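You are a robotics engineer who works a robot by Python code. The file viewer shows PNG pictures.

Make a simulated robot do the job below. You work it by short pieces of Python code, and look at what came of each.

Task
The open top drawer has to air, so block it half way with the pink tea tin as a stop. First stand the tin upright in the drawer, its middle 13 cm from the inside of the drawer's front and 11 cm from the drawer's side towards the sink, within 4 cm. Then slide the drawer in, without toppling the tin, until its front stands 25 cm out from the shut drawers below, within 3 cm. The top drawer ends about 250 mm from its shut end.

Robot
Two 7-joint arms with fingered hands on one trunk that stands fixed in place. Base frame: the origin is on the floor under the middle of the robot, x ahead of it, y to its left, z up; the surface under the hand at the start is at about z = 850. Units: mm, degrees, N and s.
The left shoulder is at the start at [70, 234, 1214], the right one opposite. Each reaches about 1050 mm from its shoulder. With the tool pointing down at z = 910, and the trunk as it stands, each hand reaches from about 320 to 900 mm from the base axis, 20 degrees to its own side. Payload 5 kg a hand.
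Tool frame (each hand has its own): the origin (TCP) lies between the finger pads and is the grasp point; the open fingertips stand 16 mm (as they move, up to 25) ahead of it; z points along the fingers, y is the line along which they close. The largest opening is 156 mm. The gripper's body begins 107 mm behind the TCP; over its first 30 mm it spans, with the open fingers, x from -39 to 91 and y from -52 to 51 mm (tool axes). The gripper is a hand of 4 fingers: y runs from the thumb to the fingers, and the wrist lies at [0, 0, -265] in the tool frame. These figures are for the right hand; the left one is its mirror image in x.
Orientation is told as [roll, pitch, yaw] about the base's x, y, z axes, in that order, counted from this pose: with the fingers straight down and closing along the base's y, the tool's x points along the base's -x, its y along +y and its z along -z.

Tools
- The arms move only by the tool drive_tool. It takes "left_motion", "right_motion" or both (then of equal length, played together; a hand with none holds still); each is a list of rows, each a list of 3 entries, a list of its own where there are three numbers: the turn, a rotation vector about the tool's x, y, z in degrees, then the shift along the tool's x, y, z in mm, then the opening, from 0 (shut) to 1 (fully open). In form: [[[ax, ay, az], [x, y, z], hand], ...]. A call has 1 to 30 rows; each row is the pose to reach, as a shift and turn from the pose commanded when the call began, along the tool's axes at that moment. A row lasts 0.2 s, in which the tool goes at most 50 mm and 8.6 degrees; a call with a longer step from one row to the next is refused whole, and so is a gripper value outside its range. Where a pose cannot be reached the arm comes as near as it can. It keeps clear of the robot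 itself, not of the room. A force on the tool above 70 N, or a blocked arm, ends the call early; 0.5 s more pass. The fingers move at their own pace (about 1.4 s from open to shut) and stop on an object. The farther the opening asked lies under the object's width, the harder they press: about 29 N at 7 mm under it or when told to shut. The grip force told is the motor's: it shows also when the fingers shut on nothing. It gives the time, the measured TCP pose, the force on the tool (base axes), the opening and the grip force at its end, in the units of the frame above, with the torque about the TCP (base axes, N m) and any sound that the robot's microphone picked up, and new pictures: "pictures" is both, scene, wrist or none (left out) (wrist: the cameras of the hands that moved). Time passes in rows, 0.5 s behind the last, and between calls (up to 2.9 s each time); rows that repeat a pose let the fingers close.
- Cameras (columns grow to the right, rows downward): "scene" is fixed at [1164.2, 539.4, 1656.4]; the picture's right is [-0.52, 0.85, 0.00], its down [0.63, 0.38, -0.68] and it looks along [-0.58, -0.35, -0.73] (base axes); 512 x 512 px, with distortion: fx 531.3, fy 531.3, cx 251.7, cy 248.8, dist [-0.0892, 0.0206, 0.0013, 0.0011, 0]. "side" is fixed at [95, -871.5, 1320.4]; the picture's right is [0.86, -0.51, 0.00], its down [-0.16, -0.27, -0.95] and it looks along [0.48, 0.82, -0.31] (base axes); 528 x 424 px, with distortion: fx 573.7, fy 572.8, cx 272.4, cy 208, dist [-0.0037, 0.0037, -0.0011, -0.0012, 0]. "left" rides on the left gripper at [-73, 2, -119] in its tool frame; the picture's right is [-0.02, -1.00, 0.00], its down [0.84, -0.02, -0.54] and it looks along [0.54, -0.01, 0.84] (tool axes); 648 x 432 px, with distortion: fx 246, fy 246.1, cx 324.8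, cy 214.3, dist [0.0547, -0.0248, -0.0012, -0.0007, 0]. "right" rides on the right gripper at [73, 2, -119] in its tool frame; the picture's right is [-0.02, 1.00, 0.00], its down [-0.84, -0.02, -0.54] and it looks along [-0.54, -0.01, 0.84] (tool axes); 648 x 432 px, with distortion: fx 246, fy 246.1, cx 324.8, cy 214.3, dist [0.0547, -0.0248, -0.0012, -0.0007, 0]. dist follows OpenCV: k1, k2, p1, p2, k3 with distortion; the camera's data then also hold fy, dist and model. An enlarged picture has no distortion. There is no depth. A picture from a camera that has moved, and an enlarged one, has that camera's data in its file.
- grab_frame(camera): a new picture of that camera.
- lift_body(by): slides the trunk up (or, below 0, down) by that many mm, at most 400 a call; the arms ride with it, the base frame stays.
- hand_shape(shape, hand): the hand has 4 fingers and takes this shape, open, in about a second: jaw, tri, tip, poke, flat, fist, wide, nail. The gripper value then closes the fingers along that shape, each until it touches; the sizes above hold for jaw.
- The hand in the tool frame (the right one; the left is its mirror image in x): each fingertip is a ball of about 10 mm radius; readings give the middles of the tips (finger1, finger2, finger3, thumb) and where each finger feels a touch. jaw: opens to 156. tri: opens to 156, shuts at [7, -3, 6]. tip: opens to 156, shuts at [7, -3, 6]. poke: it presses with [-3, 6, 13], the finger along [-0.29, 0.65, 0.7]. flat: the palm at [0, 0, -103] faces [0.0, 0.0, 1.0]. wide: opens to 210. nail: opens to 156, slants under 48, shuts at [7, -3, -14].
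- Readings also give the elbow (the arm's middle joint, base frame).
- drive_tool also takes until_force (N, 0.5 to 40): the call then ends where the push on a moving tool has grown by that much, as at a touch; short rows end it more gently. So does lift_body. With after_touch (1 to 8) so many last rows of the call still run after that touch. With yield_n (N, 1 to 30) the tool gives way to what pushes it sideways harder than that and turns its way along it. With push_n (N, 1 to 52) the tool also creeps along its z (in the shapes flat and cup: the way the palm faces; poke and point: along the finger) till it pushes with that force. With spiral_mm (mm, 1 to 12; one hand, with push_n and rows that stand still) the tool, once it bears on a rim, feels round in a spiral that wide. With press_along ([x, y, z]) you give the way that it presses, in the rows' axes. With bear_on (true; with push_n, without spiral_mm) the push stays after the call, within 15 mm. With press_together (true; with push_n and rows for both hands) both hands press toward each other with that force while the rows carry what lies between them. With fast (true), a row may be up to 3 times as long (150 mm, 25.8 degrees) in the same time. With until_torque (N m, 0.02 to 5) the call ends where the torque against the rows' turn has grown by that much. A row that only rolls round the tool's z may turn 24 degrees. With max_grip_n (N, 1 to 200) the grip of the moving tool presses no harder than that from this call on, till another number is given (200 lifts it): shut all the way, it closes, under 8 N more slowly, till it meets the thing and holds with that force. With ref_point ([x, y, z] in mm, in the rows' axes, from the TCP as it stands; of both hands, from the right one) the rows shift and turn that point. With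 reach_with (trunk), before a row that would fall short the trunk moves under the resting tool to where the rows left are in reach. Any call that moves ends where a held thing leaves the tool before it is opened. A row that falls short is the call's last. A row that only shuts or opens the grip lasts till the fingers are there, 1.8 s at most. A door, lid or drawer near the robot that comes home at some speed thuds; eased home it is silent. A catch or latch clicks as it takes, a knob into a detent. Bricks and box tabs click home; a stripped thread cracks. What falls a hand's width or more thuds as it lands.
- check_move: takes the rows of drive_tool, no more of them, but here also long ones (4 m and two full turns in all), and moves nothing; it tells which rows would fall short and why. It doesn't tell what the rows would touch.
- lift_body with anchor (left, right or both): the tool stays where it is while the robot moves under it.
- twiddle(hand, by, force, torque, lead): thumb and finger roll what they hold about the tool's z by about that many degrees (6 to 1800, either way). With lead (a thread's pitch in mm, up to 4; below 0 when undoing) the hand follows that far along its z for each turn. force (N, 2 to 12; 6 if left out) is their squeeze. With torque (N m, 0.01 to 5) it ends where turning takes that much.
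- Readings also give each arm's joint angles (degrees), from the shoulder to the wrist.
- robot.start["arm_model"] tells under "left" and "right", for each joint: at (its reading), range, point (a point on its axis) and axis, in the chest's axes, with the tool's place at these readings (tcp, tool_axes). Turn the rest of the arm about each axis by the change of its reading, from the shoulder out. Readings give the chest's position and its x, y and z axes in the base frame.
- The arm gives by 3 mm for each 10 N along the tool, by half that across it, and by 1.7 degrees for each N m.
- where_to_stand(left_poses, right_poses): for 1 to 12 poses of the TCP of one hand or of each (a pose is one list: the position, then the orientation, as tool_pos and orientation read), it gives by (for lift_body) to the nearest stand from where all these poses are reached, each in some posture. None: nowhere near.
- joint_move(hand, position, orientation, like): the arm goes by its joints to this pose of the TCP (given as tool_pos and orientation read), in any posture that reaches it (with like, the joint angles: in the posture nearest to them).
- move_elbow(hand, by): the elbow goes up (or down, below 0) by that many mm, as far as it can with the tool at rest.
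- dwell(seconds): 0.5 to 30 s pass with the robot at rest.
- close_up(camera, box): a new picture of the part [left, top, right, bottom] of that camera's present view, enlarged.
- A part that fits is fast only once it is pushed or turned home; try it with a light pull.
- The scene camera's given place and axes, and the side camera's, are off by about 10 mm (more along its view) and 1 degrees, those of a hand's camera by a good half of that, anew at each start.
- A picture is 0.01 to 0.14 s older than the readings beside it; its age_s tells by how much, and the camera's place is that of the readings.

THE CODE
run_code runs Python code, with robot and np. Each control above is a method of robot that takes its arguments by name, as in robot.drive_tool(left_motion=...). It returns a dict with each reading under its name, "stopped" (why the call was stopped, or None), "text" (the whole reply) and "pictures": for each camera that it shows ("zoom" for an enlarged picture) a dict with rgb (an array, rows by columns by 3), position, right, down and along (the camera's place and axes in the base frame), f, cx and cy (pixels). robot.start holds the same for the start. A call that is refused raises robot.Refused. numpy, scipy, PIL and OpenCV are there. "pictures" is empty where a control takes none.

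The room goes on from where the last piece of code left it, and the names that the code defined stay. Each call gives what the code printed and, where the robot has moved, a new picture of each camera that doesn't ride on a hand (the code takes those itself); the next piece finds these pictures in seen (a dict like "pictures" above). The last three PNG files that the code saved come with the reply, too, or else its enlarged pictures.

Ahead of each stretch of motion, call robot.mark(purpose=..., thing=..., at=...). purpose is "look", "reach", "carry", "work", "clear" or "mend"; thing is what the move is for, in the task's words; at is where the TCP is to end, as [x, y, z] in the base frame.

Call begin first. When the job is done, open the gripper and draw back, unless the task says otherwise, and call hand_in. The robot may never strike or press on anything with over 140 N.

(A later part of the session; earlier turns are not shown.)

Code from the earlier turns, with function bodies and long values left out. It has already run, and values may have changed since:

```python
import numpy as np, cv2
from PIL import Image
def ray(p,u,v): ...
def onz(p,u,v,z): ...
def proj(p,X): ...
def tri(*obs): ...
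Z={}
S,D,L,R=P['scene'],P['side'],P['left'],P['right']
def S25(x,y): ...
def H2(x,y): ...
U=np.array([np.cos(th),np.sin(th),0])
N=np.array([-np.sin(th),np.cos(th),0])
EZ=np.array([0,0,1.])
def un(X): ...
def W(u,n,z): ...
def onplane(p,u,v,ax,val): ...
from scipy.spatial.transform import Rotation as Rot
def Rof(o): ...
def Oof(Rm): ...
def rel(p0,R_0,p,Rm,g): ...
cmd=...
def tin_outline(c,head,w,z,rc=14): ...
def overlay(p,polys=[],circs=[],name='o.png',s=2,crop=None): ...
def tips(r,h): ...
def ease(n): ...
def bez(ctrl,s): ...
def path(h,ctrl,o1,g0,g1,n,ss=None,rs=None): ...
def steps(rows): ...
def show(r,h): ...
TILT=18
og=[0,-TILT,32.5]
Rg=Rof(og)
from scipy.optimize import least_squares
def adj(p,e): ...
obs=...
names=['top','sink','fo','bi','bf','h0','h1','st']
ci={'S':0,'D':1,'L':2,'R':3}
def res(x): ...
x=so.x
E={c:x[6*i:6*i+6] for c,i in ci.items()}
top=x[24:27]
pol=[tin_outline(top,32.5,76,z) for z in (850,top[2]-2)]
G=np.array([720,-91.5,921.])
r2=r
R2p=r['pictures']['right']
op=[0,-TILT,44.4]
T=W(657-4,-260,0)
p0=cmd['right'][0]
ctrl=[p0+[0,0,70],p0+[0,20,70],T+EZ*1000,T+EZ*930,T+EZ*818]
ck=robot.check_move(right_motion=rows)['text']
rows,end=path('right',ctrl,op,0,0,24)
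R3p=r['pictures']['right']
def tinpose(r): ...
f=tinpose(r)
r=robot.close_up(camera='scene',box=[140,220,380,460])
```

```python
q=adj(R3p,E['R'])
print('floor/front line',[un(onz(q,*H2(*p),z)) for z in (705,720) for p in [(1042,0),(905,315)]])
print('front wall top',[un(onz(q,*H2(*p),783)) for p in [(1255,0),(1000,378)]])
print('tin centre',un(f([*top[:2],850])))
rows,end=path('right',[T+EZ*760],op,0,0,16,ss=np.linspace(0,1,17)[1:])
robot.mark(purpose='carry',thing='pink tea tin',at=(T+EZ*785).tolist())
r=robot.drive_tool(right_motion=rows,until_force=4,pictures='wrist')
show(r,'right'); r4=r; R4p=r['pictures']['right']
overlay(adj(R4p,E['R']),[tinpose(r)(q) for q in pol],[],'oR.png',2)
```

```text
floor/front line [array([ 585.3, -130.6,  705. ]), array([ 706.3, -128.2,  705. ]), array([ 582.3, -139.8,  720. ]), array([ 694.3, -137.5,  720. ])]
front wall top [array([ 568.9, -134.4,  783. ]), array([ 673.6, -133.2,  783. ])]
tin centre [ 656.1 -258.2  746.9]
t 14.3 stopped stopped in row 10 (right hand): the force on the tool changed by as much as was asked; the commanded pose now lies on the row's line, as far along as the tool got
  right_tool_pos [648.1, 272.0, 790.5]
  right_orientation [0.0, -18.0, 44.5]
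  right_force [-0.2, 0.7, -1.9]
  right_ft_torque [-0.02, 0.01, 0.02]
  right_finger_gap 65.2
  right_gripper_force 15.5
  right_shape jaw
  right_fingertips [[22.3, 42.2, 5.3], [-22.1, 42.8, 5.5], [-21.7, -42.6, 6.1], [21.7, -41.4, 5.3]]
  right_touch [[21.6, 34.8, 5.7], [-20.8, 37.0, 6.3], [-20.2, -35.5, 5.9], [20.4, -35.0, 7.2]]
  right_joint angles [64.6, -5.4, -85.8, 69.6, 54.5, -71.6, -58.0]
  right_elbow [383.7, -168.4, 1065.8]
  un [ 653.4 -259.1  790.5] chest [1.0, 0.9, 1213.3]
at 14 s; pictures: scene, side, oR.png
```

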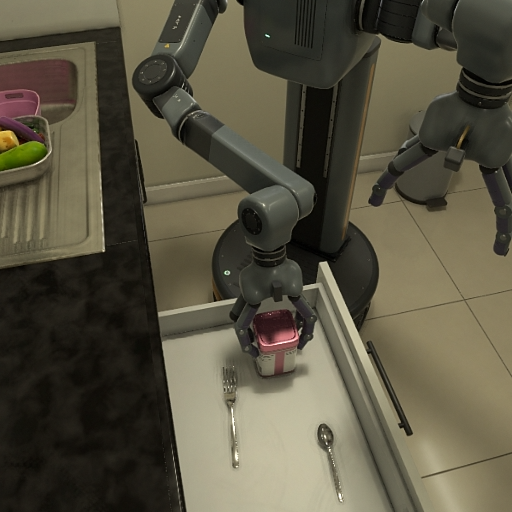

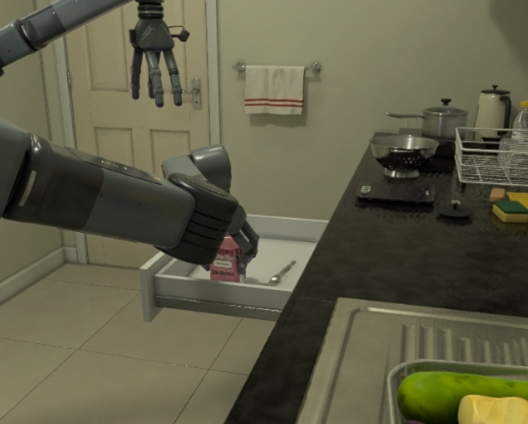

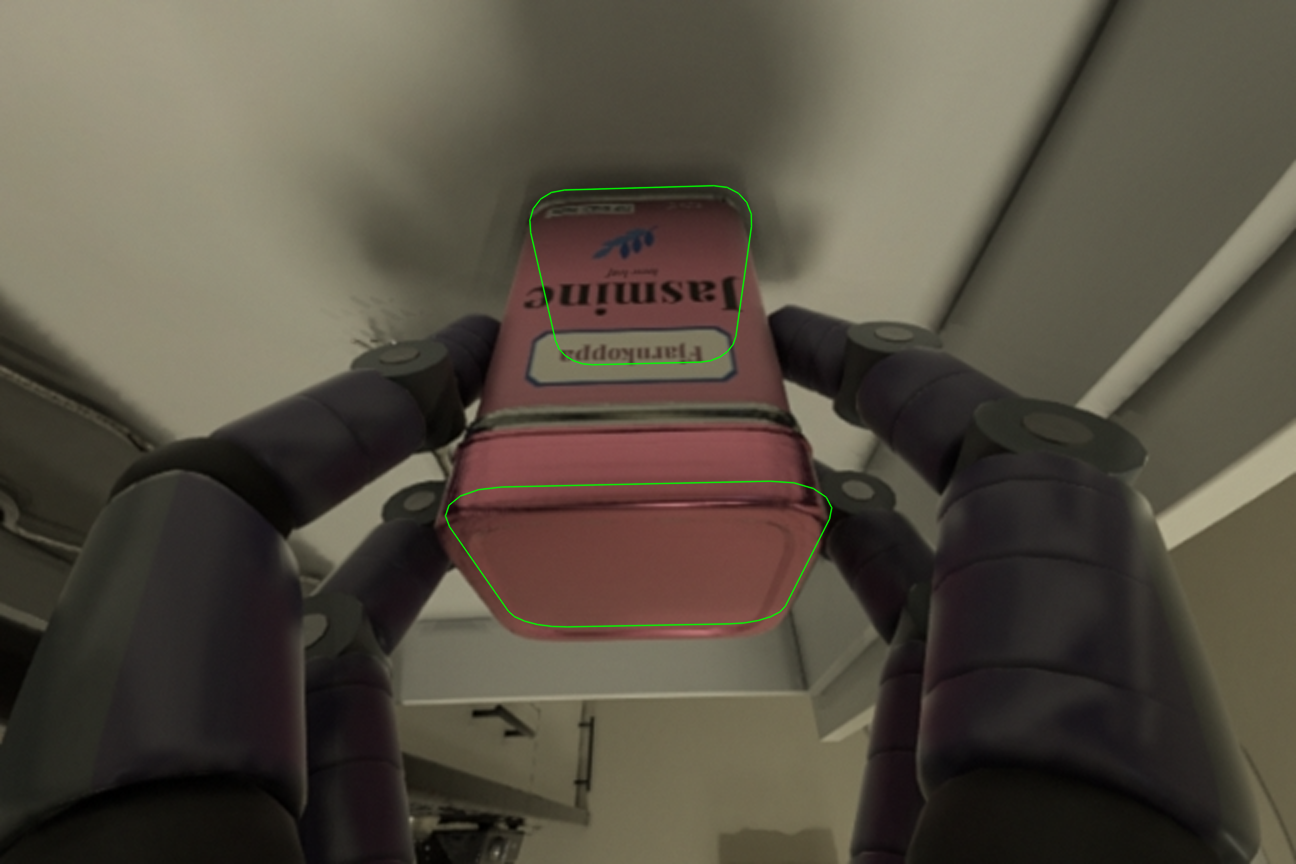

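```python
q3=adj(R3p,E['R']); q4=adj(R4p,E['R'])
for z in (705,712,718,724):
    print(z,[un(onz(q3,*H2(*p),z))[1] for p in [(1042,0),(905,315)]],[un(onz(q4,*H2(*p),z))[1] for p in [(1113,0),(940,333)]])
print('far front top corner',tri((q3,*H2(813,702)),(q4,*H2(822,741))))
Ls=adj(Z['l_cab'],E['L'])
for px in [(340,119),(472,101)]:
    print('door edge',[un(onplane(Ls,*px,U,uu)) for uu in (500,503,506)])
# left hand: push pose
for yaw in (-45.6,-25,0):
  for tl in (40,55):
    Rp=Rot.from_rotvec(-U*tl,degrees=True).as_matrix()@Rof([0,0,yaw])
    rows=[rel(*cmd['left'],p,Rp,0.0) for p in [W(775,-30,800),W(775,-60,770),W(775,-250,770)]]
    print(yaw,tl,un(Rp[:,2]*100),Oof(Rp).round(1),robot.check_move(left_motion=rows)['text'])
```

```text
705 [np.float64(-130.6), np.float64(-128.2)] [np.float64(-128.8), np.float64(-126.8)]
712 [np.float64(-134.9), np.float64(-132.5)] [np.float64(-133.8), np.float64(-131.9)]
718 [np.float64(-138.5), np.float64(-136.3)] [np.float64(-138.2), np.float64(-136.3)]
724 [np.float64(-142.2), np.float64(-140.0)] [np.float64(-142.5), np.float64(-140.7)]
far front top corner (array([822.8, 627.4, 818.3]), [0.4, 0.4])
door edge [array([ 500. , -507.3,  708. ]), array([ 503. , -503.2,  713.9]), array([ 506. , -499.1,  719.8])]
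door edge [array([ 500. , -507.8,  762.5]), array([ 503. , -503.7,  767.8]), array([ 506. , -499.6,  773.2])]
-45.6 40 [ -0.  -64.3 -76.6] [ -0.  -40.  -45.6] every row is in reach
left fingertips at the last pose, as now bent (base frame): [[806.0, 409.0, 779.0], [782.0, 433.0, 751.0], [656.0, 310.0, 751.0], [680.0, 286.0, 780.0]]
-45.6 55 [ -0.  -81.9 -57.4] [  0.  -55.  -45.6] every row is in reach
left fingertips at the last pose, as now bent (base frame): [[803.0, 412.0, 784.0], [786.0, 429.0, 748.0], [660.0, 306.0, 749.0], [677.0, 288.0, 785.0]]
-25 40 [ -0.  -64.3 -76.6] [-16.4 -37.  -19.5] every row is in reach
left fingertips at the last pose, as now bent (base frame): [[790.0, 428.0, 758.0], [756.0, 440.0, 732.0], [672.0, 291.0, 772.0], [705.0, 279.0, 799.0]]
-25 55 [ -0.  -81.9 -57.4] [-26.7 -50.1 -12.4] every row is in reach
left fingertips at the last pose, as now bent (base frame): [[792.0, 426.0, 758.0], [764.0, 432.0, 724.0], [671.0, 292.0, 775.0], [699.0, 286.0, 809.0]]
0 40 [ -0.  -64.3 -76.6] [-30.9 -26.7   7.5] every row is in reach
left fingertips at the last pose, as now bent (base frame): [[761.0, 440.0, 735.0], [722.0, 435.0, 715.0], [701.0, 280.0, 796.0], [740.0, 285.0, 816.0]]
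0 55 [ -0.  -81.9 -57.4] [-45.6 -35.   15.1] every row is in reach
left fingertips at the last pose, as now bent (base frame): [[768.0, 432.0, 727.0], [733.0, 423.0, 702.0], [695.0, 286.0, 806.0], [730.0, 295.0, 831.0]]
at 14 s; pictures: scene, side
```

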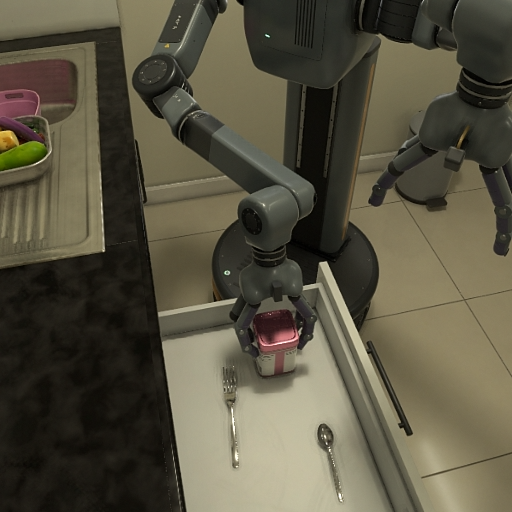

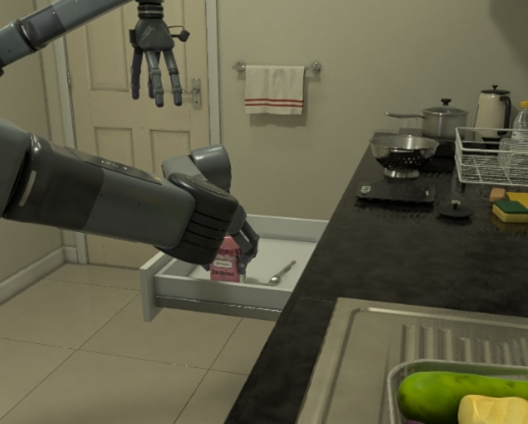

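```python
cmd['right']=(T+EZ*790.3,Rof(op))
robot.mark(purpose='clear',thing='pink tea tin',at=W(520,-290,1000).tolist())
p0,R_0=cmd['right']; pd=p0-EZ*1.2
rows=[rel(p0,R_0,pd,R_0,0.0),rel(p0,R_0,pd,R_0,0.72)]
ctrl=[pd,pd-R_0[:,2]*110,W(580,-265,970),W(520,-290,1000)]
rows+=[rel(p0,R_0,bez(ctrl,s),R_0,0.72) for s in ease(13)]
print(steps(rows),robot.check_move(right_motion=rows)['text'])
r=robot.drive_tool(right_motion=rows,pictures='wrist'); cmd['right']=(ctrl[-1],R_0)
show(r,'right'); r5=r; R5p=r['pictures']['right']
pol2=[tinpose(r4)(q) for q in pol]
overlay(adj(R5p,E['R']),pol2,[],'oR.png',2)
```

```text
(np.float64(31.6), np.float64(0.0)) every row is in reach
right fingertips at the last pose, as now bent (base frame): [[530.0, 173.0, 988.0], [559.0, 203.0, 1002.0], [619.0, 142.0, 1002.0], [588.0, 114.0, 988.0]]
t 18.7 stopped None
  right_tool_pos [573.5, 155.7, 999.8]
  right_orientation [0.3, -18.1, 44.4]
  right_force [-0.4, -0.2, 0.1]
  right_ft_torque [0.01, 0.01, -0.04]
  right_finger_gap 108.6
  right_gripper_force 0.1
  right_shape jaw
  right_fingertips [[22.4, 65.1, 6.6], [-22.4, 65.9, 5.6], [-22.0, -66.4, 5.6], [22.6, -65.8, 6.2]]
  right_joint angles [71.2, 15.4, -71.0, 108.6, 64.2, -94.7, -49.0]
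  right_elbow [403.0, -295.6, 1112.5]
  un [ 518.7 -290.   999.8] chest [0.9, 0.7, 1214.3]
at 19 s; pictures: scene, side, oR.png
```

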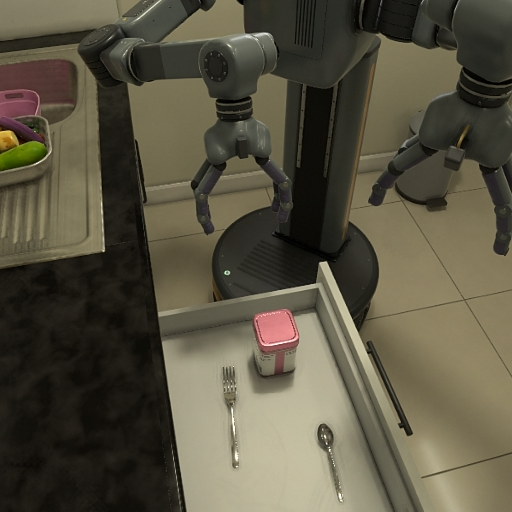

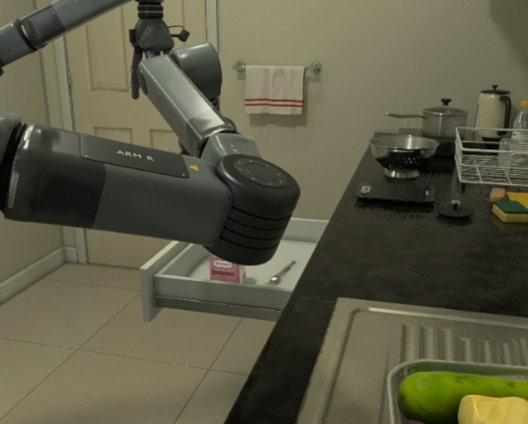

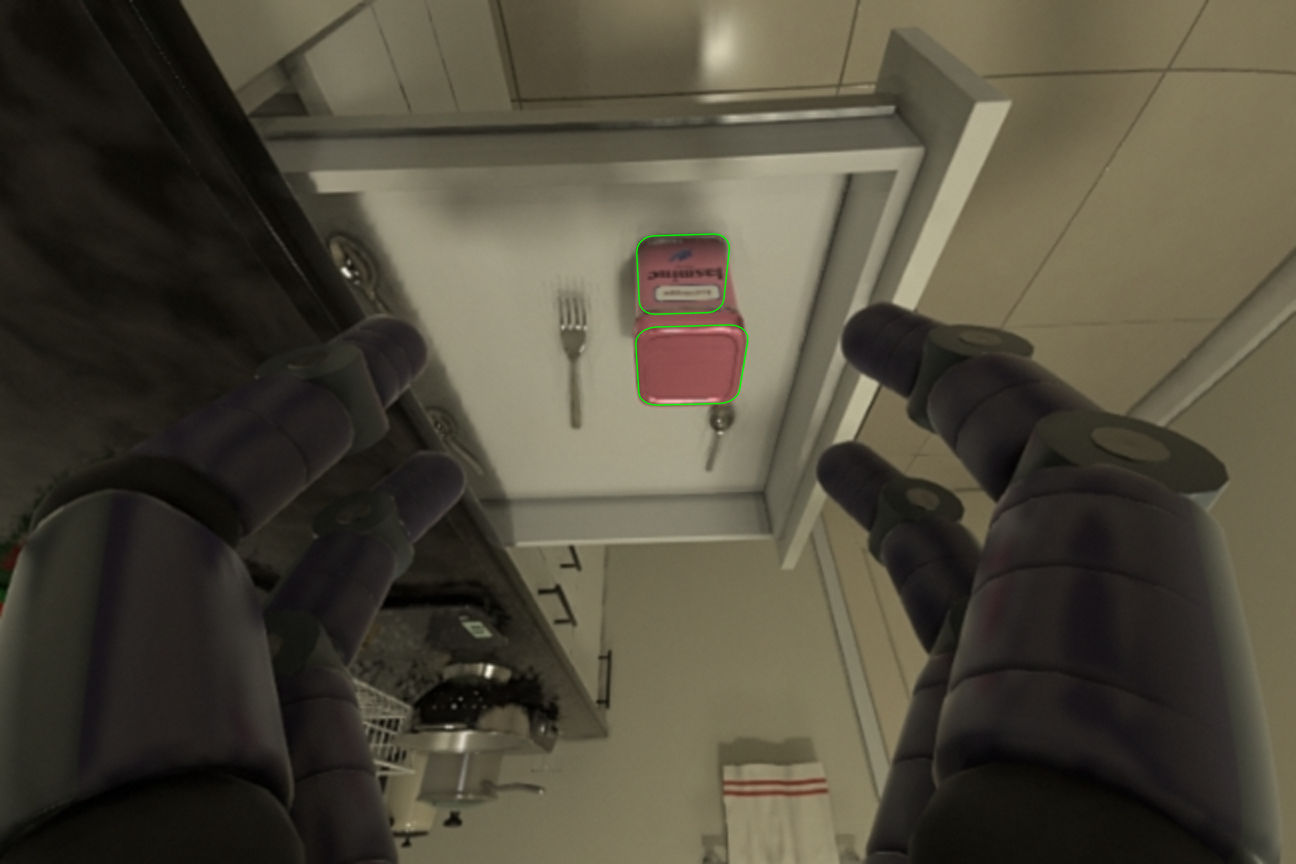

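```python
r=robot.close_up(camera='right',box=[100,0,280,110]); Z['r_low']=r['pictures']['zoom']
r=robot.close_up(camera='right',box=[390,0,540,110]); Z['r_fr']=r['pictures']['zoom']
Image.fromarray(Z['r_low']['rgb']).resize((1296,872),Image.LANCZOS).save('a.png')
Image.fromarray(Z['r_fr']['rgb']).resize((1296,872),Image.LANCZOS).save('b.png')
print(Z['r_low']['rgb'].shape, un(R5p['position']))
```

```text
(436, 648, 3) [ 412.1 -287.9 1091.3]
at 19 s; pictures: a.png, b.png
```

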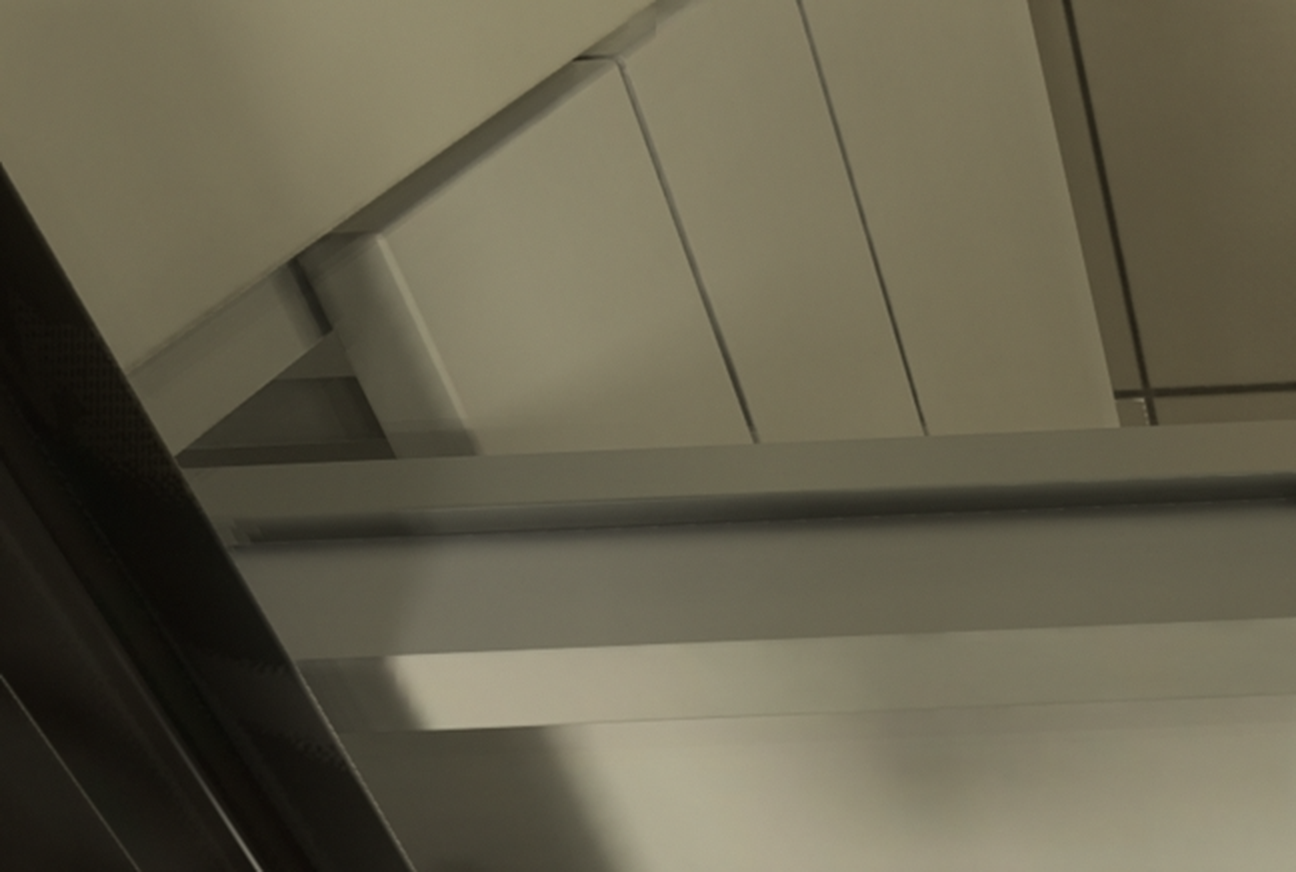

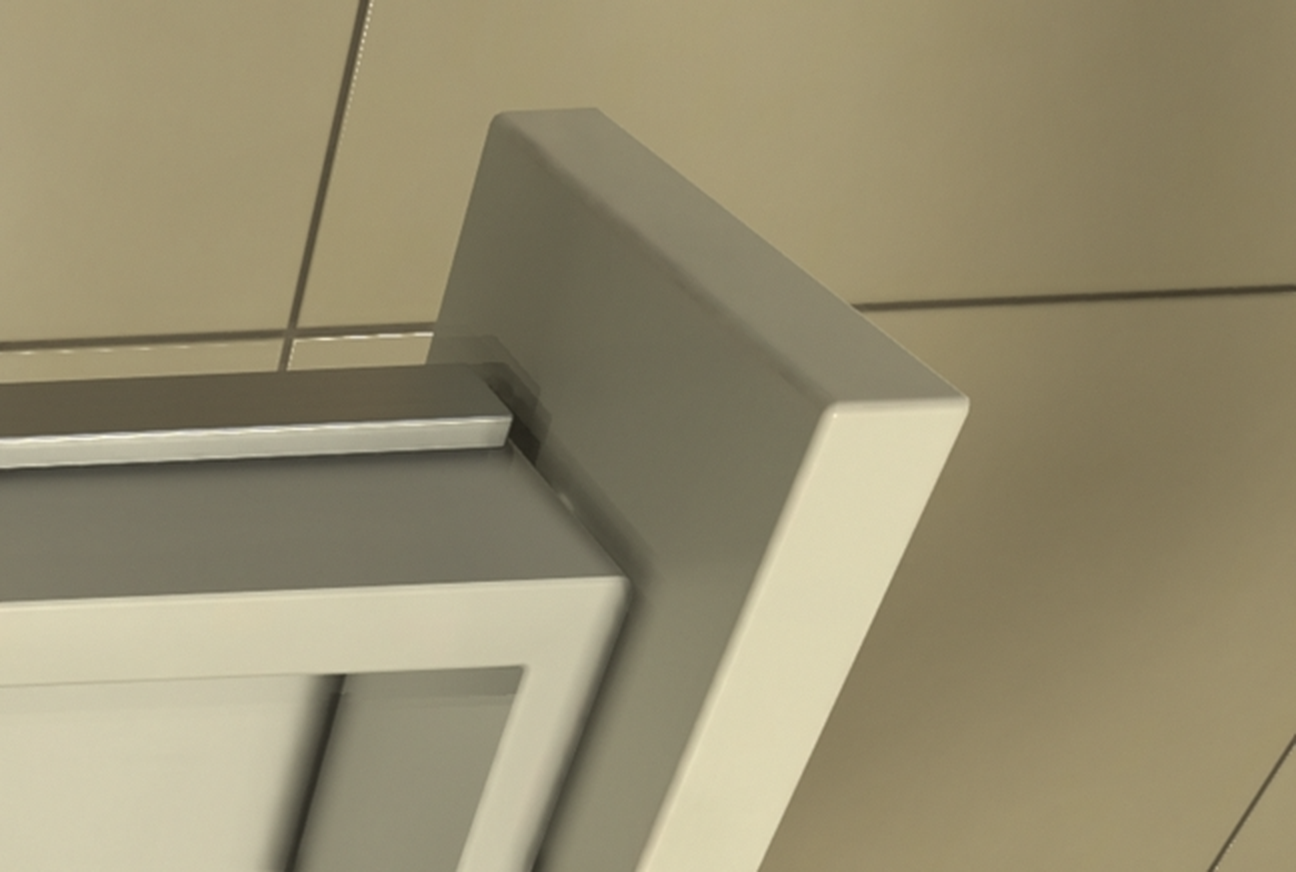

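```python
for lab,e in (('adj',E['R']),('raw',np.zeros(6))):
    A=adj(Z['r_low'],e); B=adj(Z['r_fr'],e)
    X,_=tri((adj(Z['s_c'],E['S']),240,91),(adj(Z['l_c'],E['L']),359,381),(adj(Z['d_dr'],E['D']),35,208),(B,*H2(969,398))); print(lab,'front top outer',un(X),_)
    Xt=onz(B,*H2(969,398),X[2]); print(' by R',un(Xt))
    Xb=onplane(B,*H2(597,108),N,Xt@N); print(' bottom outer',un(Xb))
    Xl=onz(A,*H2(385,235),Xb[2]-3); print(' lower drawer top outer',un(Xl),' out by',(Xb-Xl)@N)
    print(' same u',un(onplane(A,*H2(385,235),U,Xb@U)),un(onplane(A,*H2(622,62),U,Xb@U)))
    print(' lower edge far',un(onz(A,*H2(480,455),Xb[2]-3)), 'inner',un(onz(A,*H2(340,345),Xb[2]-3)))
    print(' box inner corner',un(onz(B,*H2(526,665),785)),'floor',un(onz(B,*H2(343,676),718)))
    print(' tin top',un(onz(adj(R5p,e),*H2(690,367),833)))
```

```text
adj front top outer [ 505.7 -106.   812.2] [0.6, 0.8, 1.2, 1.7]
 by R [ 504.3 -107.6  812.2]
 bottom outer [ 503.8 -107.6  680.8]
 lower drawer top outer [ 507.7 -512.4  677.8]  out by 404.8353327904295
 same u [ 503.8 -503.1  694.6] [ 503.8 -503.8  566.1]
 lower edge far [ 544.5 -513.4  677.8] inner [ 524.9 -530.6  677.8]
 box inner corner [ 546.9 -137.9  785. ] floor [ 577.5 -138.3  718. ]
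 tin top [ 654.7 -259.8  833. ]
raw front top outer [ 507.  -106.6  812.6] [1.2, 1.0, 0.8, 2.9]
 by R [ 507.5 -109.8  812.6]
 bottom outer [ 508.5 -109.8  680. ]
 lower drawer top outer [ 514.9 -517.1  677. ]  out by 407.3144248648017
 same u [ 508.5 -502.8  702.8] [ 508.5 -500.9  583.1]
 lower edge far [ 552.1 -518.1  677. ] inner [ 532.4 -535.5  677. ]
 box inner corner [ 551.  -139.6  785. ] floor [ 582.5 -140.   718. ]
 tin top [ 661.2 -261.3  833. ]
at 19 s; pictures: none, as the robot has not moved
```

```python
print('wall foot',un(onz(adj(L,E['L']),*H2(0,262),0)),un(onz(adj(L,E['L']),*H2(640,657),0)))
HB=W(776,-64.5,745)
for tl in (60,65,70,80):
    Rh=Rot.from_rotvec(-U*tl,degrees=True).as_matrix()@Rof([0,0,44.4])
    GH=HB-Rh[:,2]*6; preh=GH-Rh[:,2]*60
    rows,end=path('left',[W(750,0,1050),W(776,45,800),preh],Rh,1.0,0.33,20)
    ex=[rel(*cmd['left'],p,Rh,0.3) for p in (GH,GH-N*75,GH-N*152,GH-N*152-Rh[:,2]*120)]
    print(tl,steps(rows),Oof(Rh).round(1),robot.check_move(left_motion=rows+ex)['text'])
```

```text
wall foot [1649.4 1308.4    0. ] [-654. 1280.    0.]
60 (np.float64(38.7), np.float64(5.7)) [-60.    0.   44.4] left hand would fall short: row 18, 19, 20, 21, 22, 23, 24 (row 18: joint 3, 5 at its end (1 is at the shoulder); short by 4.0 mm and 1.0 degrees; another posture of the arm reaches the last pose; with reach_with the robot looks for a place from which the rows are in reach)
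left fingertips at the last pose, as now bent (base frame): [[618.0, 508.0, 729.0], [586.0, 477.0, 729.0], [648.0, 415.0, 881.0], [679.0, 446.0, 881.0]]
65 (np.float64(38.9), np.float64(6.0)) [-65.    0.   44.4] left hand would fall short: row 16, 17, 18, 19, 20, 21, 22, 23, 24 (row 16: joint 5 at its end (1 is at the shoulder); short by 8.0 mm and 2.0 degrees; another posture of the arm reaches the last pose; with reach_with the robot looks for a place from which the rows are in reach)
left fingertips at the last pose, as now bent (base frame): [[619.0, 507.0, 716.0], [588.0, 476.0, 716.0], [640.0, 423.0, 876.0], [671.0, 454.0, 875.0]]
70 (np.float64(39.2), np.float64(6.4)) [-70.    0.   44.4] left hand would fall short: row 15, 16, 17, 18, 19, 20, 21, 22, 23, 24 (row 15: joint 5 at its end (1 is at the shoulder); short by 6.0 mm and 2.0 degrees; another posture of the arm reaches the last pose; with reach_with the robot looks for a place from which the rows are in reach)
left fingertips at the last pose, as now bent (base frame): [[621.0, 505.0, 703.0], [590.0, 474.0, 703.0], [632.0, 431.0, 869.0], [664.0, 462.0, 869.0]]
80 (np.float64(39.8), np.float64(7.0)) [-80.    0.   44.4] left hand would fall short: row 14, 15, 16, 17, 18, 19, 20, 21, 22, 23, 24 (row 14: joint 3, 5 at its end (1 is at the shoulder); short by 10.0 mm and 2.0 degrees; another posture of the arm reaches the last pose; with reach_with the robot looks for a place from which the rows are in reach)
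left fingertips at the last pose, as now bent (base frame): [[628.0, 498.0, 679.0], [596.0, 467.0, 679.0], [618.0, 445.0, 853.0], [649.0, 476.0, 852.0]]
at 19 s; pictures: scene, side
```

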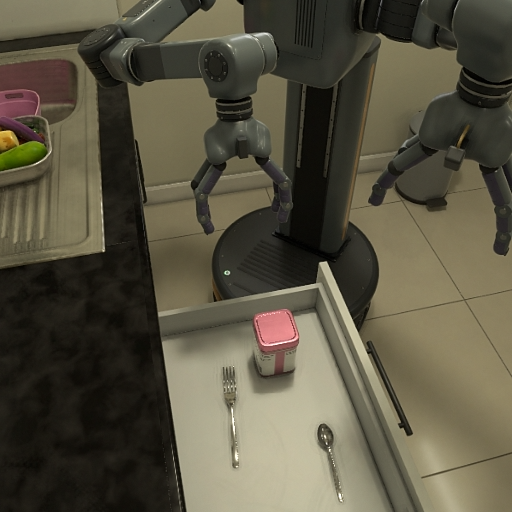

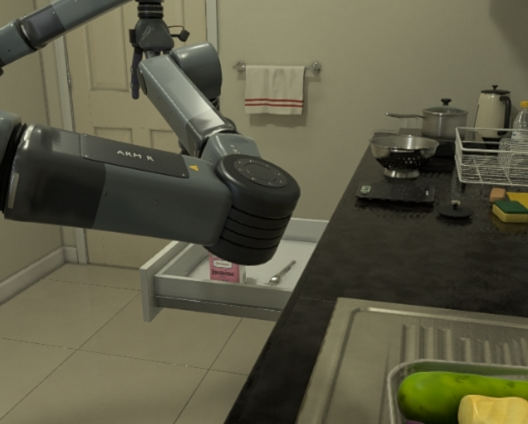

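```python
for tl in (40,45,50,55):
    Rh=Rot.from_rotvec(-U*tl,degrees=True).as_matrix()@Rof([0,0,44.4])
    GH=HB-Rh[:,2]*6; preh=GH-Rh[:,2]*60
    rows,end=path('left',[W(750,0,1050),preh-Rh[:,2]*70,preh],Rh,1.0,0.33,18)
    ex=[rel(*cmd['left'],p,Rh,0.3) for p in (GH,GH-N*75,GH-N*152,GH-N*152-Rh[:,2]*120)]
    print(tl,steps(rows),Oof(Rh).round(1),robot.check_move(left_motion=rows+ex)['text'])
print(r5['left_fingertips'])
```

```text
40 (np.float64(38.1), np.float64(5.1)) [-40.    0.   44.4] every row is in reach
left fingertips at the last pose, as now bent (base frame): [[620.0, 506.0, 780.0], [589.0, 475.0, 780.0], [683.0, 379.0, 893.0], [715.0, 410.0, 893.0]]
45 (np.float64(39.0), np.float64(5.4)) [-45.    0.   44.4] every row is in reach
left fingertips at the last pose, as now bent (base frame): [[618.0, 508.0, 768.0], [587.0, 477.0, 768.0], [674.0, 388.0, 892.0], [706.0, 419.0, 892.0]]
50 (np.float64(40.0), np.float64(5.7)) [-50.    0.   44.4] every row is in reach
left fingertips at the last pose, as now bent (base frame): [[617.0, 509.0, 755.0], [586.0, 478.0, 755.0], [665.0, 397.0, 890.0], [697.0, 428.0, 889.0]]
55 (np.float64(41.1), np.float64(6.0)) [-55.    0.   44.4] every row is in reach
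left fingertips at the last pose, as now bent (base frame): [[617.0, 509.0, 742.0], [586.0, 478.0, 742.0], [657.0, 406.0, 886.0], [688.0, 437.0, 886.0]]
[[-23.0, 88.3, 5.7], [21.5, 87.6, 5.8], [22.2, -88.1, 6.4], [-22.4, -87.7, 6.1]]
at 19 s; pictures: scene, side
```

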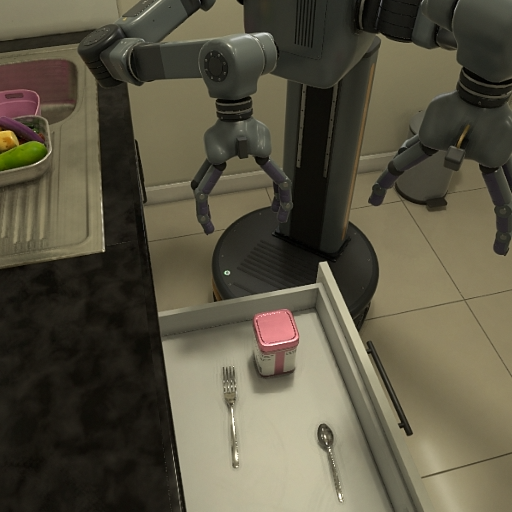

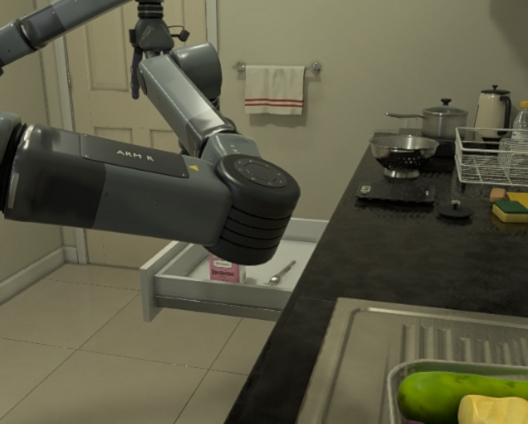

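```python
tl=52
Rh=Rot.from_rotvec(-U*tl,degrees=True).as_matrix()@Rof([0,0,44.4])
GH=HB-Rh[:,2]*6; preh=GH-Rh[:,2]*55
e=ease(18)
rows,end=path('left',[W(750,0,1050),preh-Rh[:,2]*70,preh],Rh,1.0,0.27,18,ss=e,rs=np.minimum(1,e*1.08))
print(steps(rows)); ck=robot.check_move(left_motion=rows)['text']; print(ck)
assert 'every row' in ck
robot.mark(purpose='reach',thing="top drawer's handle",at=GH.tolist())
r=robot.drive_tool(left_motion=rows,pictures='wrist'); cmd['left']=end
show(r,'left'); r6=r; L6=r['pictures']['left']
bar=np.array([W(677,-64.5,745),W(877,-64.5,745)])
fr=np.array([W(505,-106.5,812),W(1045,-106.5,812),W(1045,-106.5,681),W(505,-106.5,681)])
def dens(pl,n=20): return np.concatenate([np.linspace(a,b,n) for a,b in zip(pl,np.roll(pl,-1,0))])
overlay(adj(L6,E['L']),[dens(bar),dens(np.array([W(505,-106.5,812),W(850,-106.5,812),W(850,-106.5,681),W(505,-106.5,681)]))],[(t,10) for t in tips(r,'left')],'oL.png',2)
```

```text
(np.float64(40.7), np.float64(6.3))
every row is in reach
left fingertips at the last pose, as now bent (base frame): [[547.0, 581.0, 709.0], [515.0, 550.0, 710.0], [591.0, 473.0, 848.0], [623.0, 504.0, 848.0]]
t 22.8 stopped None
  left_tool_pos [565.2, 529.9, 782.4]
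  left_orientation [-51.9, 0.0, 44.4]
  left_force [0.4, 1.1, -0.4]
  left_ft_torque [-0.05, -0.03, -0.02]
  left_finger_gap 41.5
  left_gripper_force 0.1
  left_shape jaw
  left_fingertips [[-22.4, 30.7, 6.4], [22.3, 31.4, 6.5], [22.3, -30.1, 6.9], [-22.2, -30.7, 6.2]]
  left_joint angles [72.5, 92.5, -101.2, 88.1, 155.5, -42.7, 87.2]
  left_elbow [82.4, 588.1, 1200.0]
  un [774.6 -16.9 782.4] chest [0.1, -1.0, 1211.3]
at 23 s; pictures: scene, side, oL.png
```

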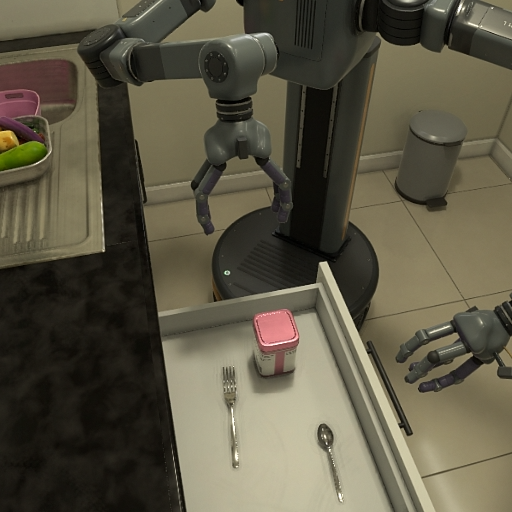

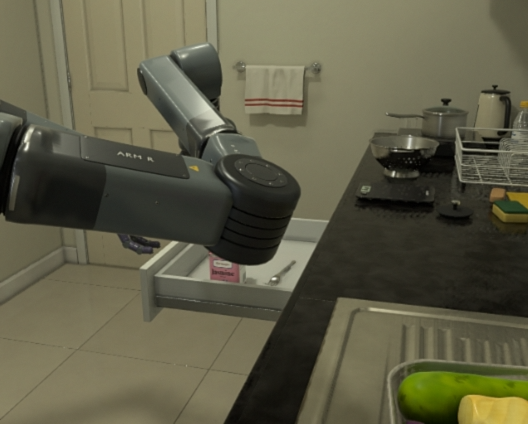

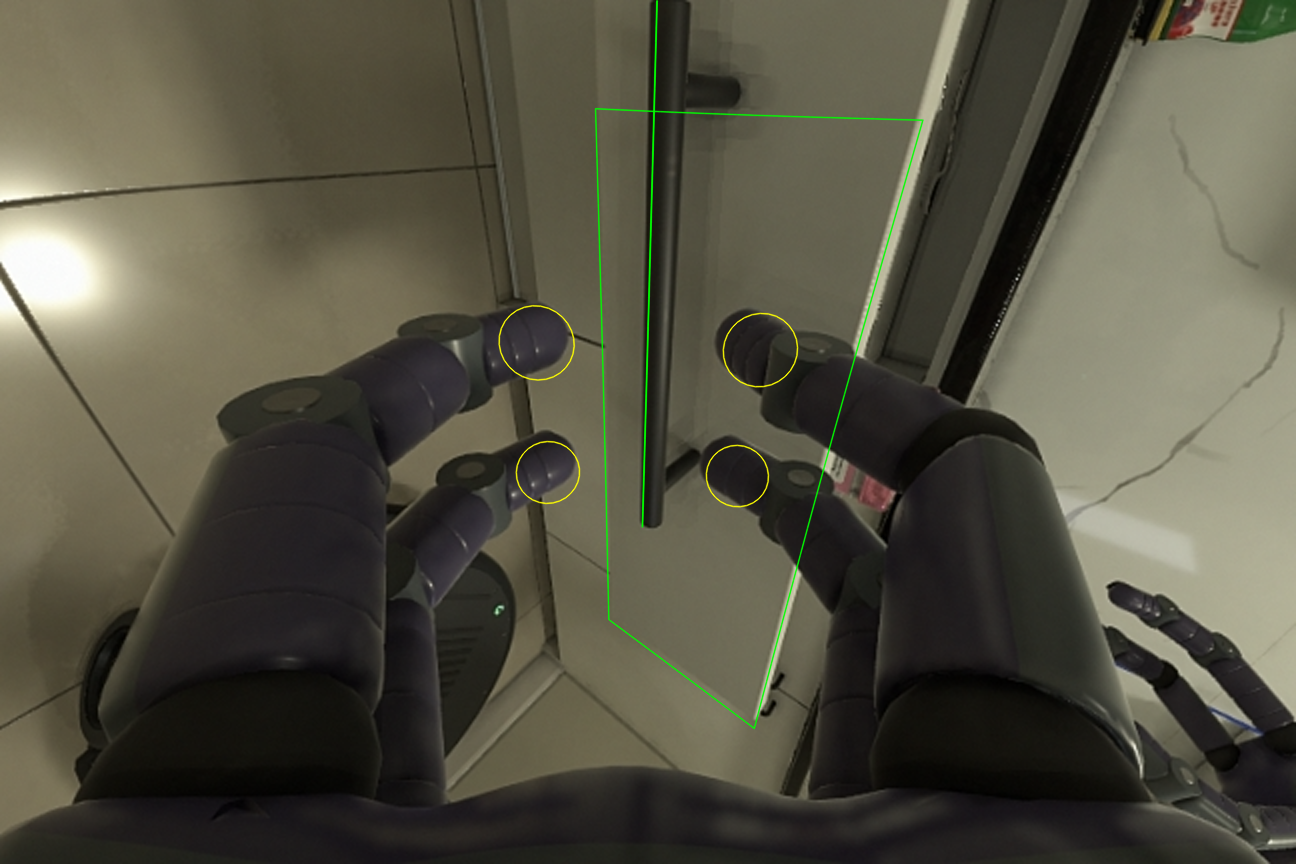

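```python
tl6=tips(r6,'left')
obs2=obs+[('L',L6,H2(652,523),'h0',1),('L',L6,H2(670,2),'h1',1.5),('L',L6,H2(754,721),'fo',1),
 ('R',Z['r_fr'],H2(969,398),'fo',2),('R',Z['r_fr'],H2(526,665),'bi',2),('R',R5p,H2(709,470),'st',1),
 ('L',L6,H2(532,339),tl6[0],2),('L',L6,H2(546,466),tl6[1],2),('L',L6,H2(733,469),tl6[2],2),('L',L6,H2(752,346),tl6[3],2)]
obs=obs2
so=least_squares(res,x); x=so.x
E={c:x[6*i:6*i+6] for c,i in ci.items()}
for c in E: print(c,E[c].round(2))
for i,nm in enumerate(names): print(nm,un(x[24+3*i:27+3*i]))
print(so.fun.round(1)[56:76])
h0=x[24+15:27+15];h1=x[24+18:27+18]
overlay(adj(L6,E['L']),[dens(np.array([h0,h1]))],[(t,10) for t in tl6],'oL.png',2)
A=adj(Z['r_low'],E['R']); B=adj(Z['r_fr'],E['R'])
Xt=onz(B,*H2(969,398),x[32]); Xb=onplane(B,*H2(597,108),N,Xt@N); Xl=onz(A,*H2(385,235),Xb[2]-3); print(un(Xt),un(Xb),un(Xl),un(onplane(A,*H2(385,235),U,Xb@U)))
```

```text
S [ 0.01 -2.39  6.59  0.27 -0.34 -0.32]
D [ 1.75 -0.72 -3.61  0.48  0.02 -0.1 ]
L [ 2.6  -0.28 -6.79  0.43  0.29 -0.12]
R [ 2.35 -0.84 -0.34  0.64 -0.13  0.34]
top [ 450.4 -568.7  965.5]
sink [ 405.9 -561.5  848.7]
fo [ 504.3 -107.6  812.9]
bi [ 547.2 -137.3  784.4]
bf [ 552.  -139.8  724.2]
h0 [677.5 -67.7 750.3]
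h1 [876.1 -67.1 749.6]
st [ 951.  -216.1  716.7]
[-0.1 -0.1 -0.1  0.1 -0.3  1.2  0.   0.2  0.1 -0.1 -0.1 -0.2  0.8  0.1
  0.1  0.  -0.5  0.1  0.  -0. ]
[ 504.2 -107.7  812.9] [ 503.5 -107.7  681.9] [ 507.4 -511.5  678.9] [ 503.5 -502.5  695.4]
at 23 s; pictures: oL.png
```

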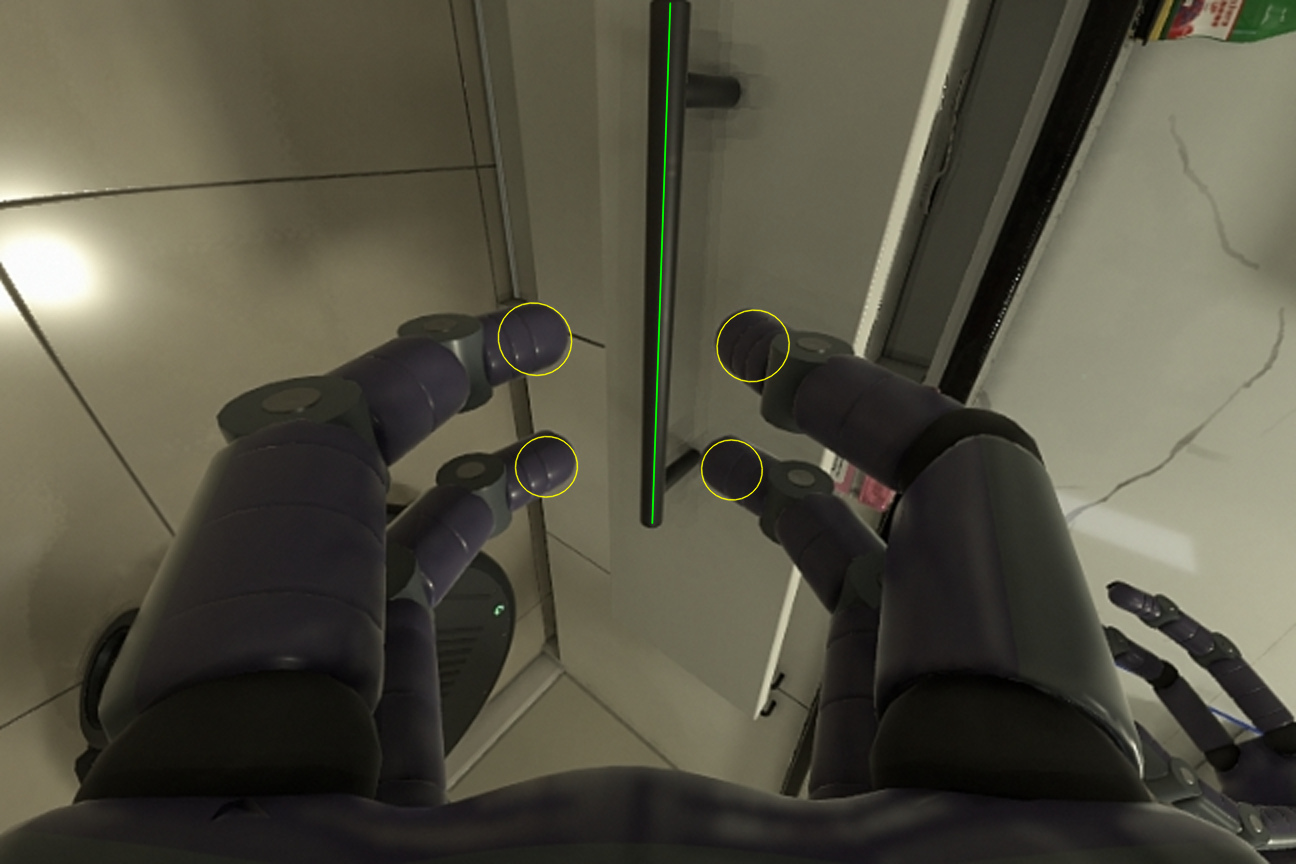

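```python
HB=W(776.5,-67.3,749.5); GH=HB-Rh[:,2]*5
rows,end=path('left',[GH-Rh[:,2]*25,GH],Rh,0.27,0.24,7)
rows+=[[rows[-1][0],rows[-1][1],0.0]]
robot.mark(purpose='reach',thing="top drawer's handle",at=GH.tolist())
r=robot.drive_tool(left_motion=rows,max_grip_n=25,pictures='wrist'); cmd['left']=end
show(r,'left'); r7=r; L7=r['pictures']['left']
overlay(adj(L7,E['L']),[dens(np.array([h0,h1]))],[(t,10) for t in tips(r,'left')],'oL.png',2)
```

```text
t 26.4 stopped None
  left_tool_pos [599.9, 494.9, 751.2]
  left_orientation [-52.1, -0.1, 44.3]
  left_force [3.6, -2.3, 0.0]
  left_ft_torque [-0.01, -0.01, 0.04]
  left_finger_gap 6.7
  left_gripper_force 24.3
  left_shape jaw
  left_fingertips [[-21.4, 11.2, 5.3], [22.5, 11.2, 5.0], [22.3, -11.7, 5.2], [-22.1, -10.4, 5.6]]
  left_touch [[-22.5, 4.7, 2.4], [22.3, 4.8, 1.7], [21.4, -5.2, 3.3], [-21.1, -5.4, 3.1]]
  left_joint angles [70.4, 85.4, -101.5, 85.1, 157.7, -38.3, 86.3]
  left_elbow [125.7, 582.2, 1185.9]
  un [774.9 -66.1 751.2] chest [0.6, -1.0, 1211.3]
at 26 s; pictures: scene, side, oL.png
```

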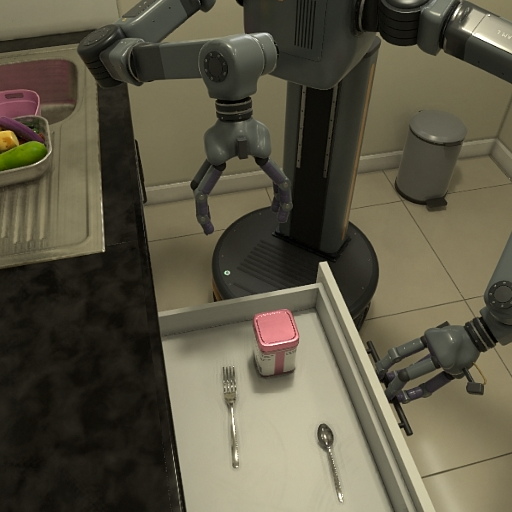

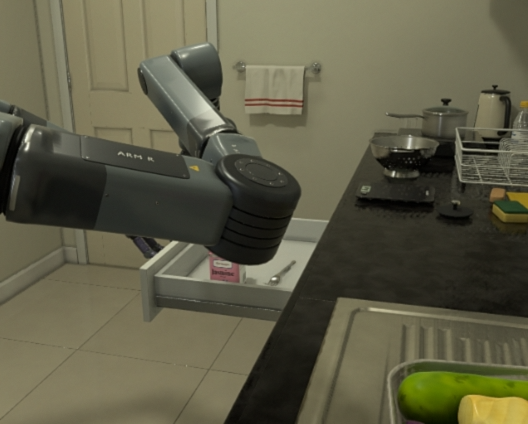

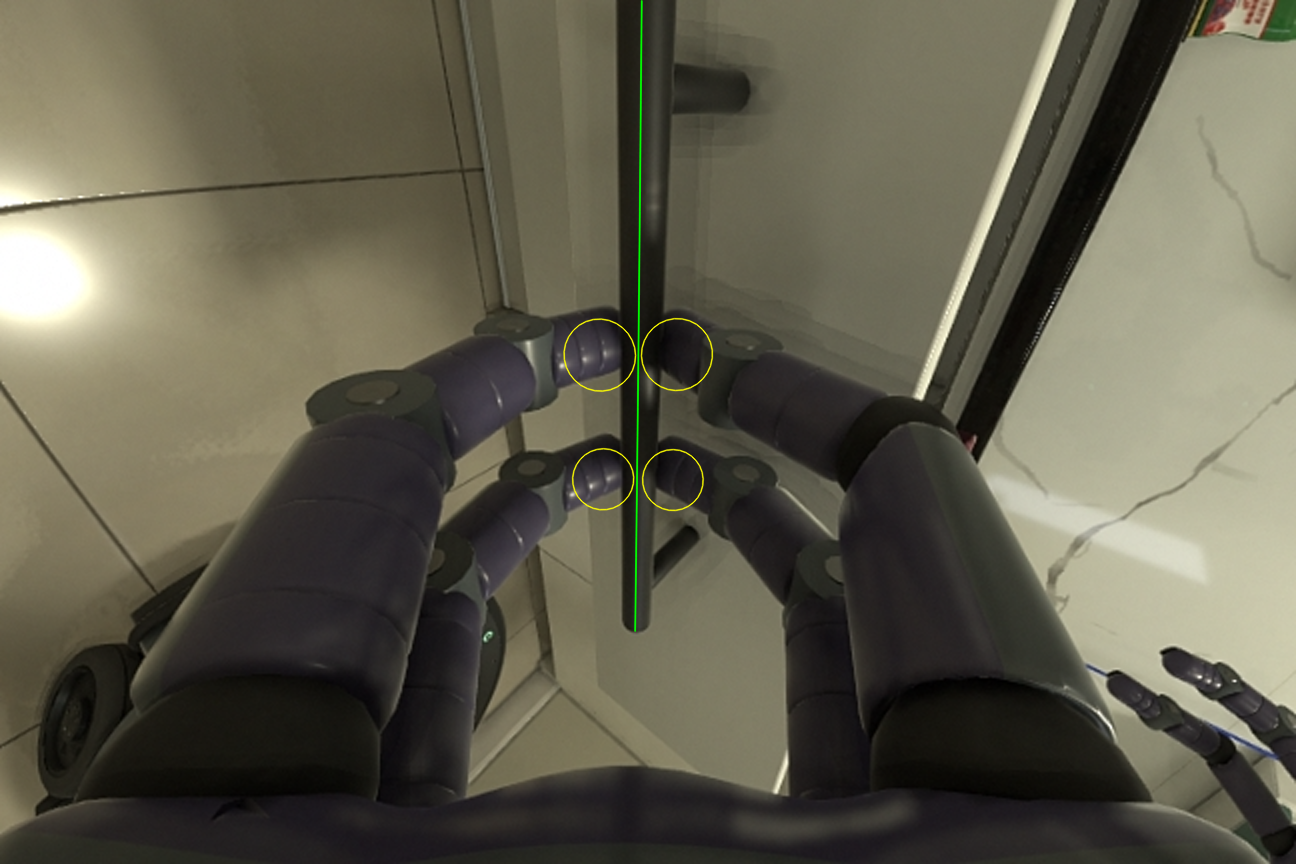

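```python
ce=[un(onz(adj(S,E['S']),*S25(395,780),850))[1],un(onz(adj(R,E['R']),*H2(560,0),850))[1],un(onz(adj(R2p,E['R']),*H2(945,0),850))[1]]
print('counter edge',ce,'tin back at end',-259.8-38-151)
assert max(ce)<-259.8-38-151-12
goal=GH-N*151
rows,end=path('left',[goal],Rh,0,0,20)
ck=robot.check_move(left_motion=rows)['text']; print(steps(rows),ck)
assert 'every row' in ck
robot.mark(purpose='work',thing='top drawer',at=goal.tolist())
r=robot.drive_tool(left_motion=rows,pictures='wrist'); cmd['left']=end
show(r,'left'); r8=r; L8=r['pictures']['left']
r=robot.grab_frame(camera='right'); R8=r['pictures']['right']
overlay(adj(R8,E['R']),[q-N*151 for q in pol2],[],'oR.png',2)
overlay(adj(L8,E['L']),[dens(np.array([h0,h1])-N*151)],[],'oL.png',2)
```

```text
counter edge [np.float64(-469.9), np.float64(-472.2), np.float64(-475.3)] tin back at end -448.8
(np.float64(11.8), np.float64(0.0)) every row is in reach
left fingertips at the last pose, as now bent (base frame): [[718.0, 406.0, 741.0], [687.0, 376.0, 741.0], [697.0, 366.0, 759.0], [728.0, 397.0, 758.0]]
t 27.9 stopped stopped in row 6 (left hand): the held thing left the tool; the commanded pose is now the measured one
  left_tool_pos [608.3, 487.7, 752.2]
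  left_orientation [-52.1, -0.1, 44.3]
  left_force [0.1, 0.2, -0.3]
  left_ft_torque [-0.04, 0.01, -0.02]
  left_finger_gap 0.0
  left_gripper_force 19.5
  left_shape jaw
  left_fingertips [[-22.2, 10.2, 8.1], [22.6, 11.0, 6.1], [22.0, -6.1, 6.9], [-22.2, -6.5, 6.1]]
  left_joint angles [70.1, 84.4, -100.9, 85.1, 157.0, -37.4, 87.4]
  left_elbow [129.6, 579.5, 1182.7]
  un [775.8 -77.2 752.2] chest [-0.1, -1.3, 1211.4]
at 28 s; pictures: scene, side, oR.png, oL.png
```

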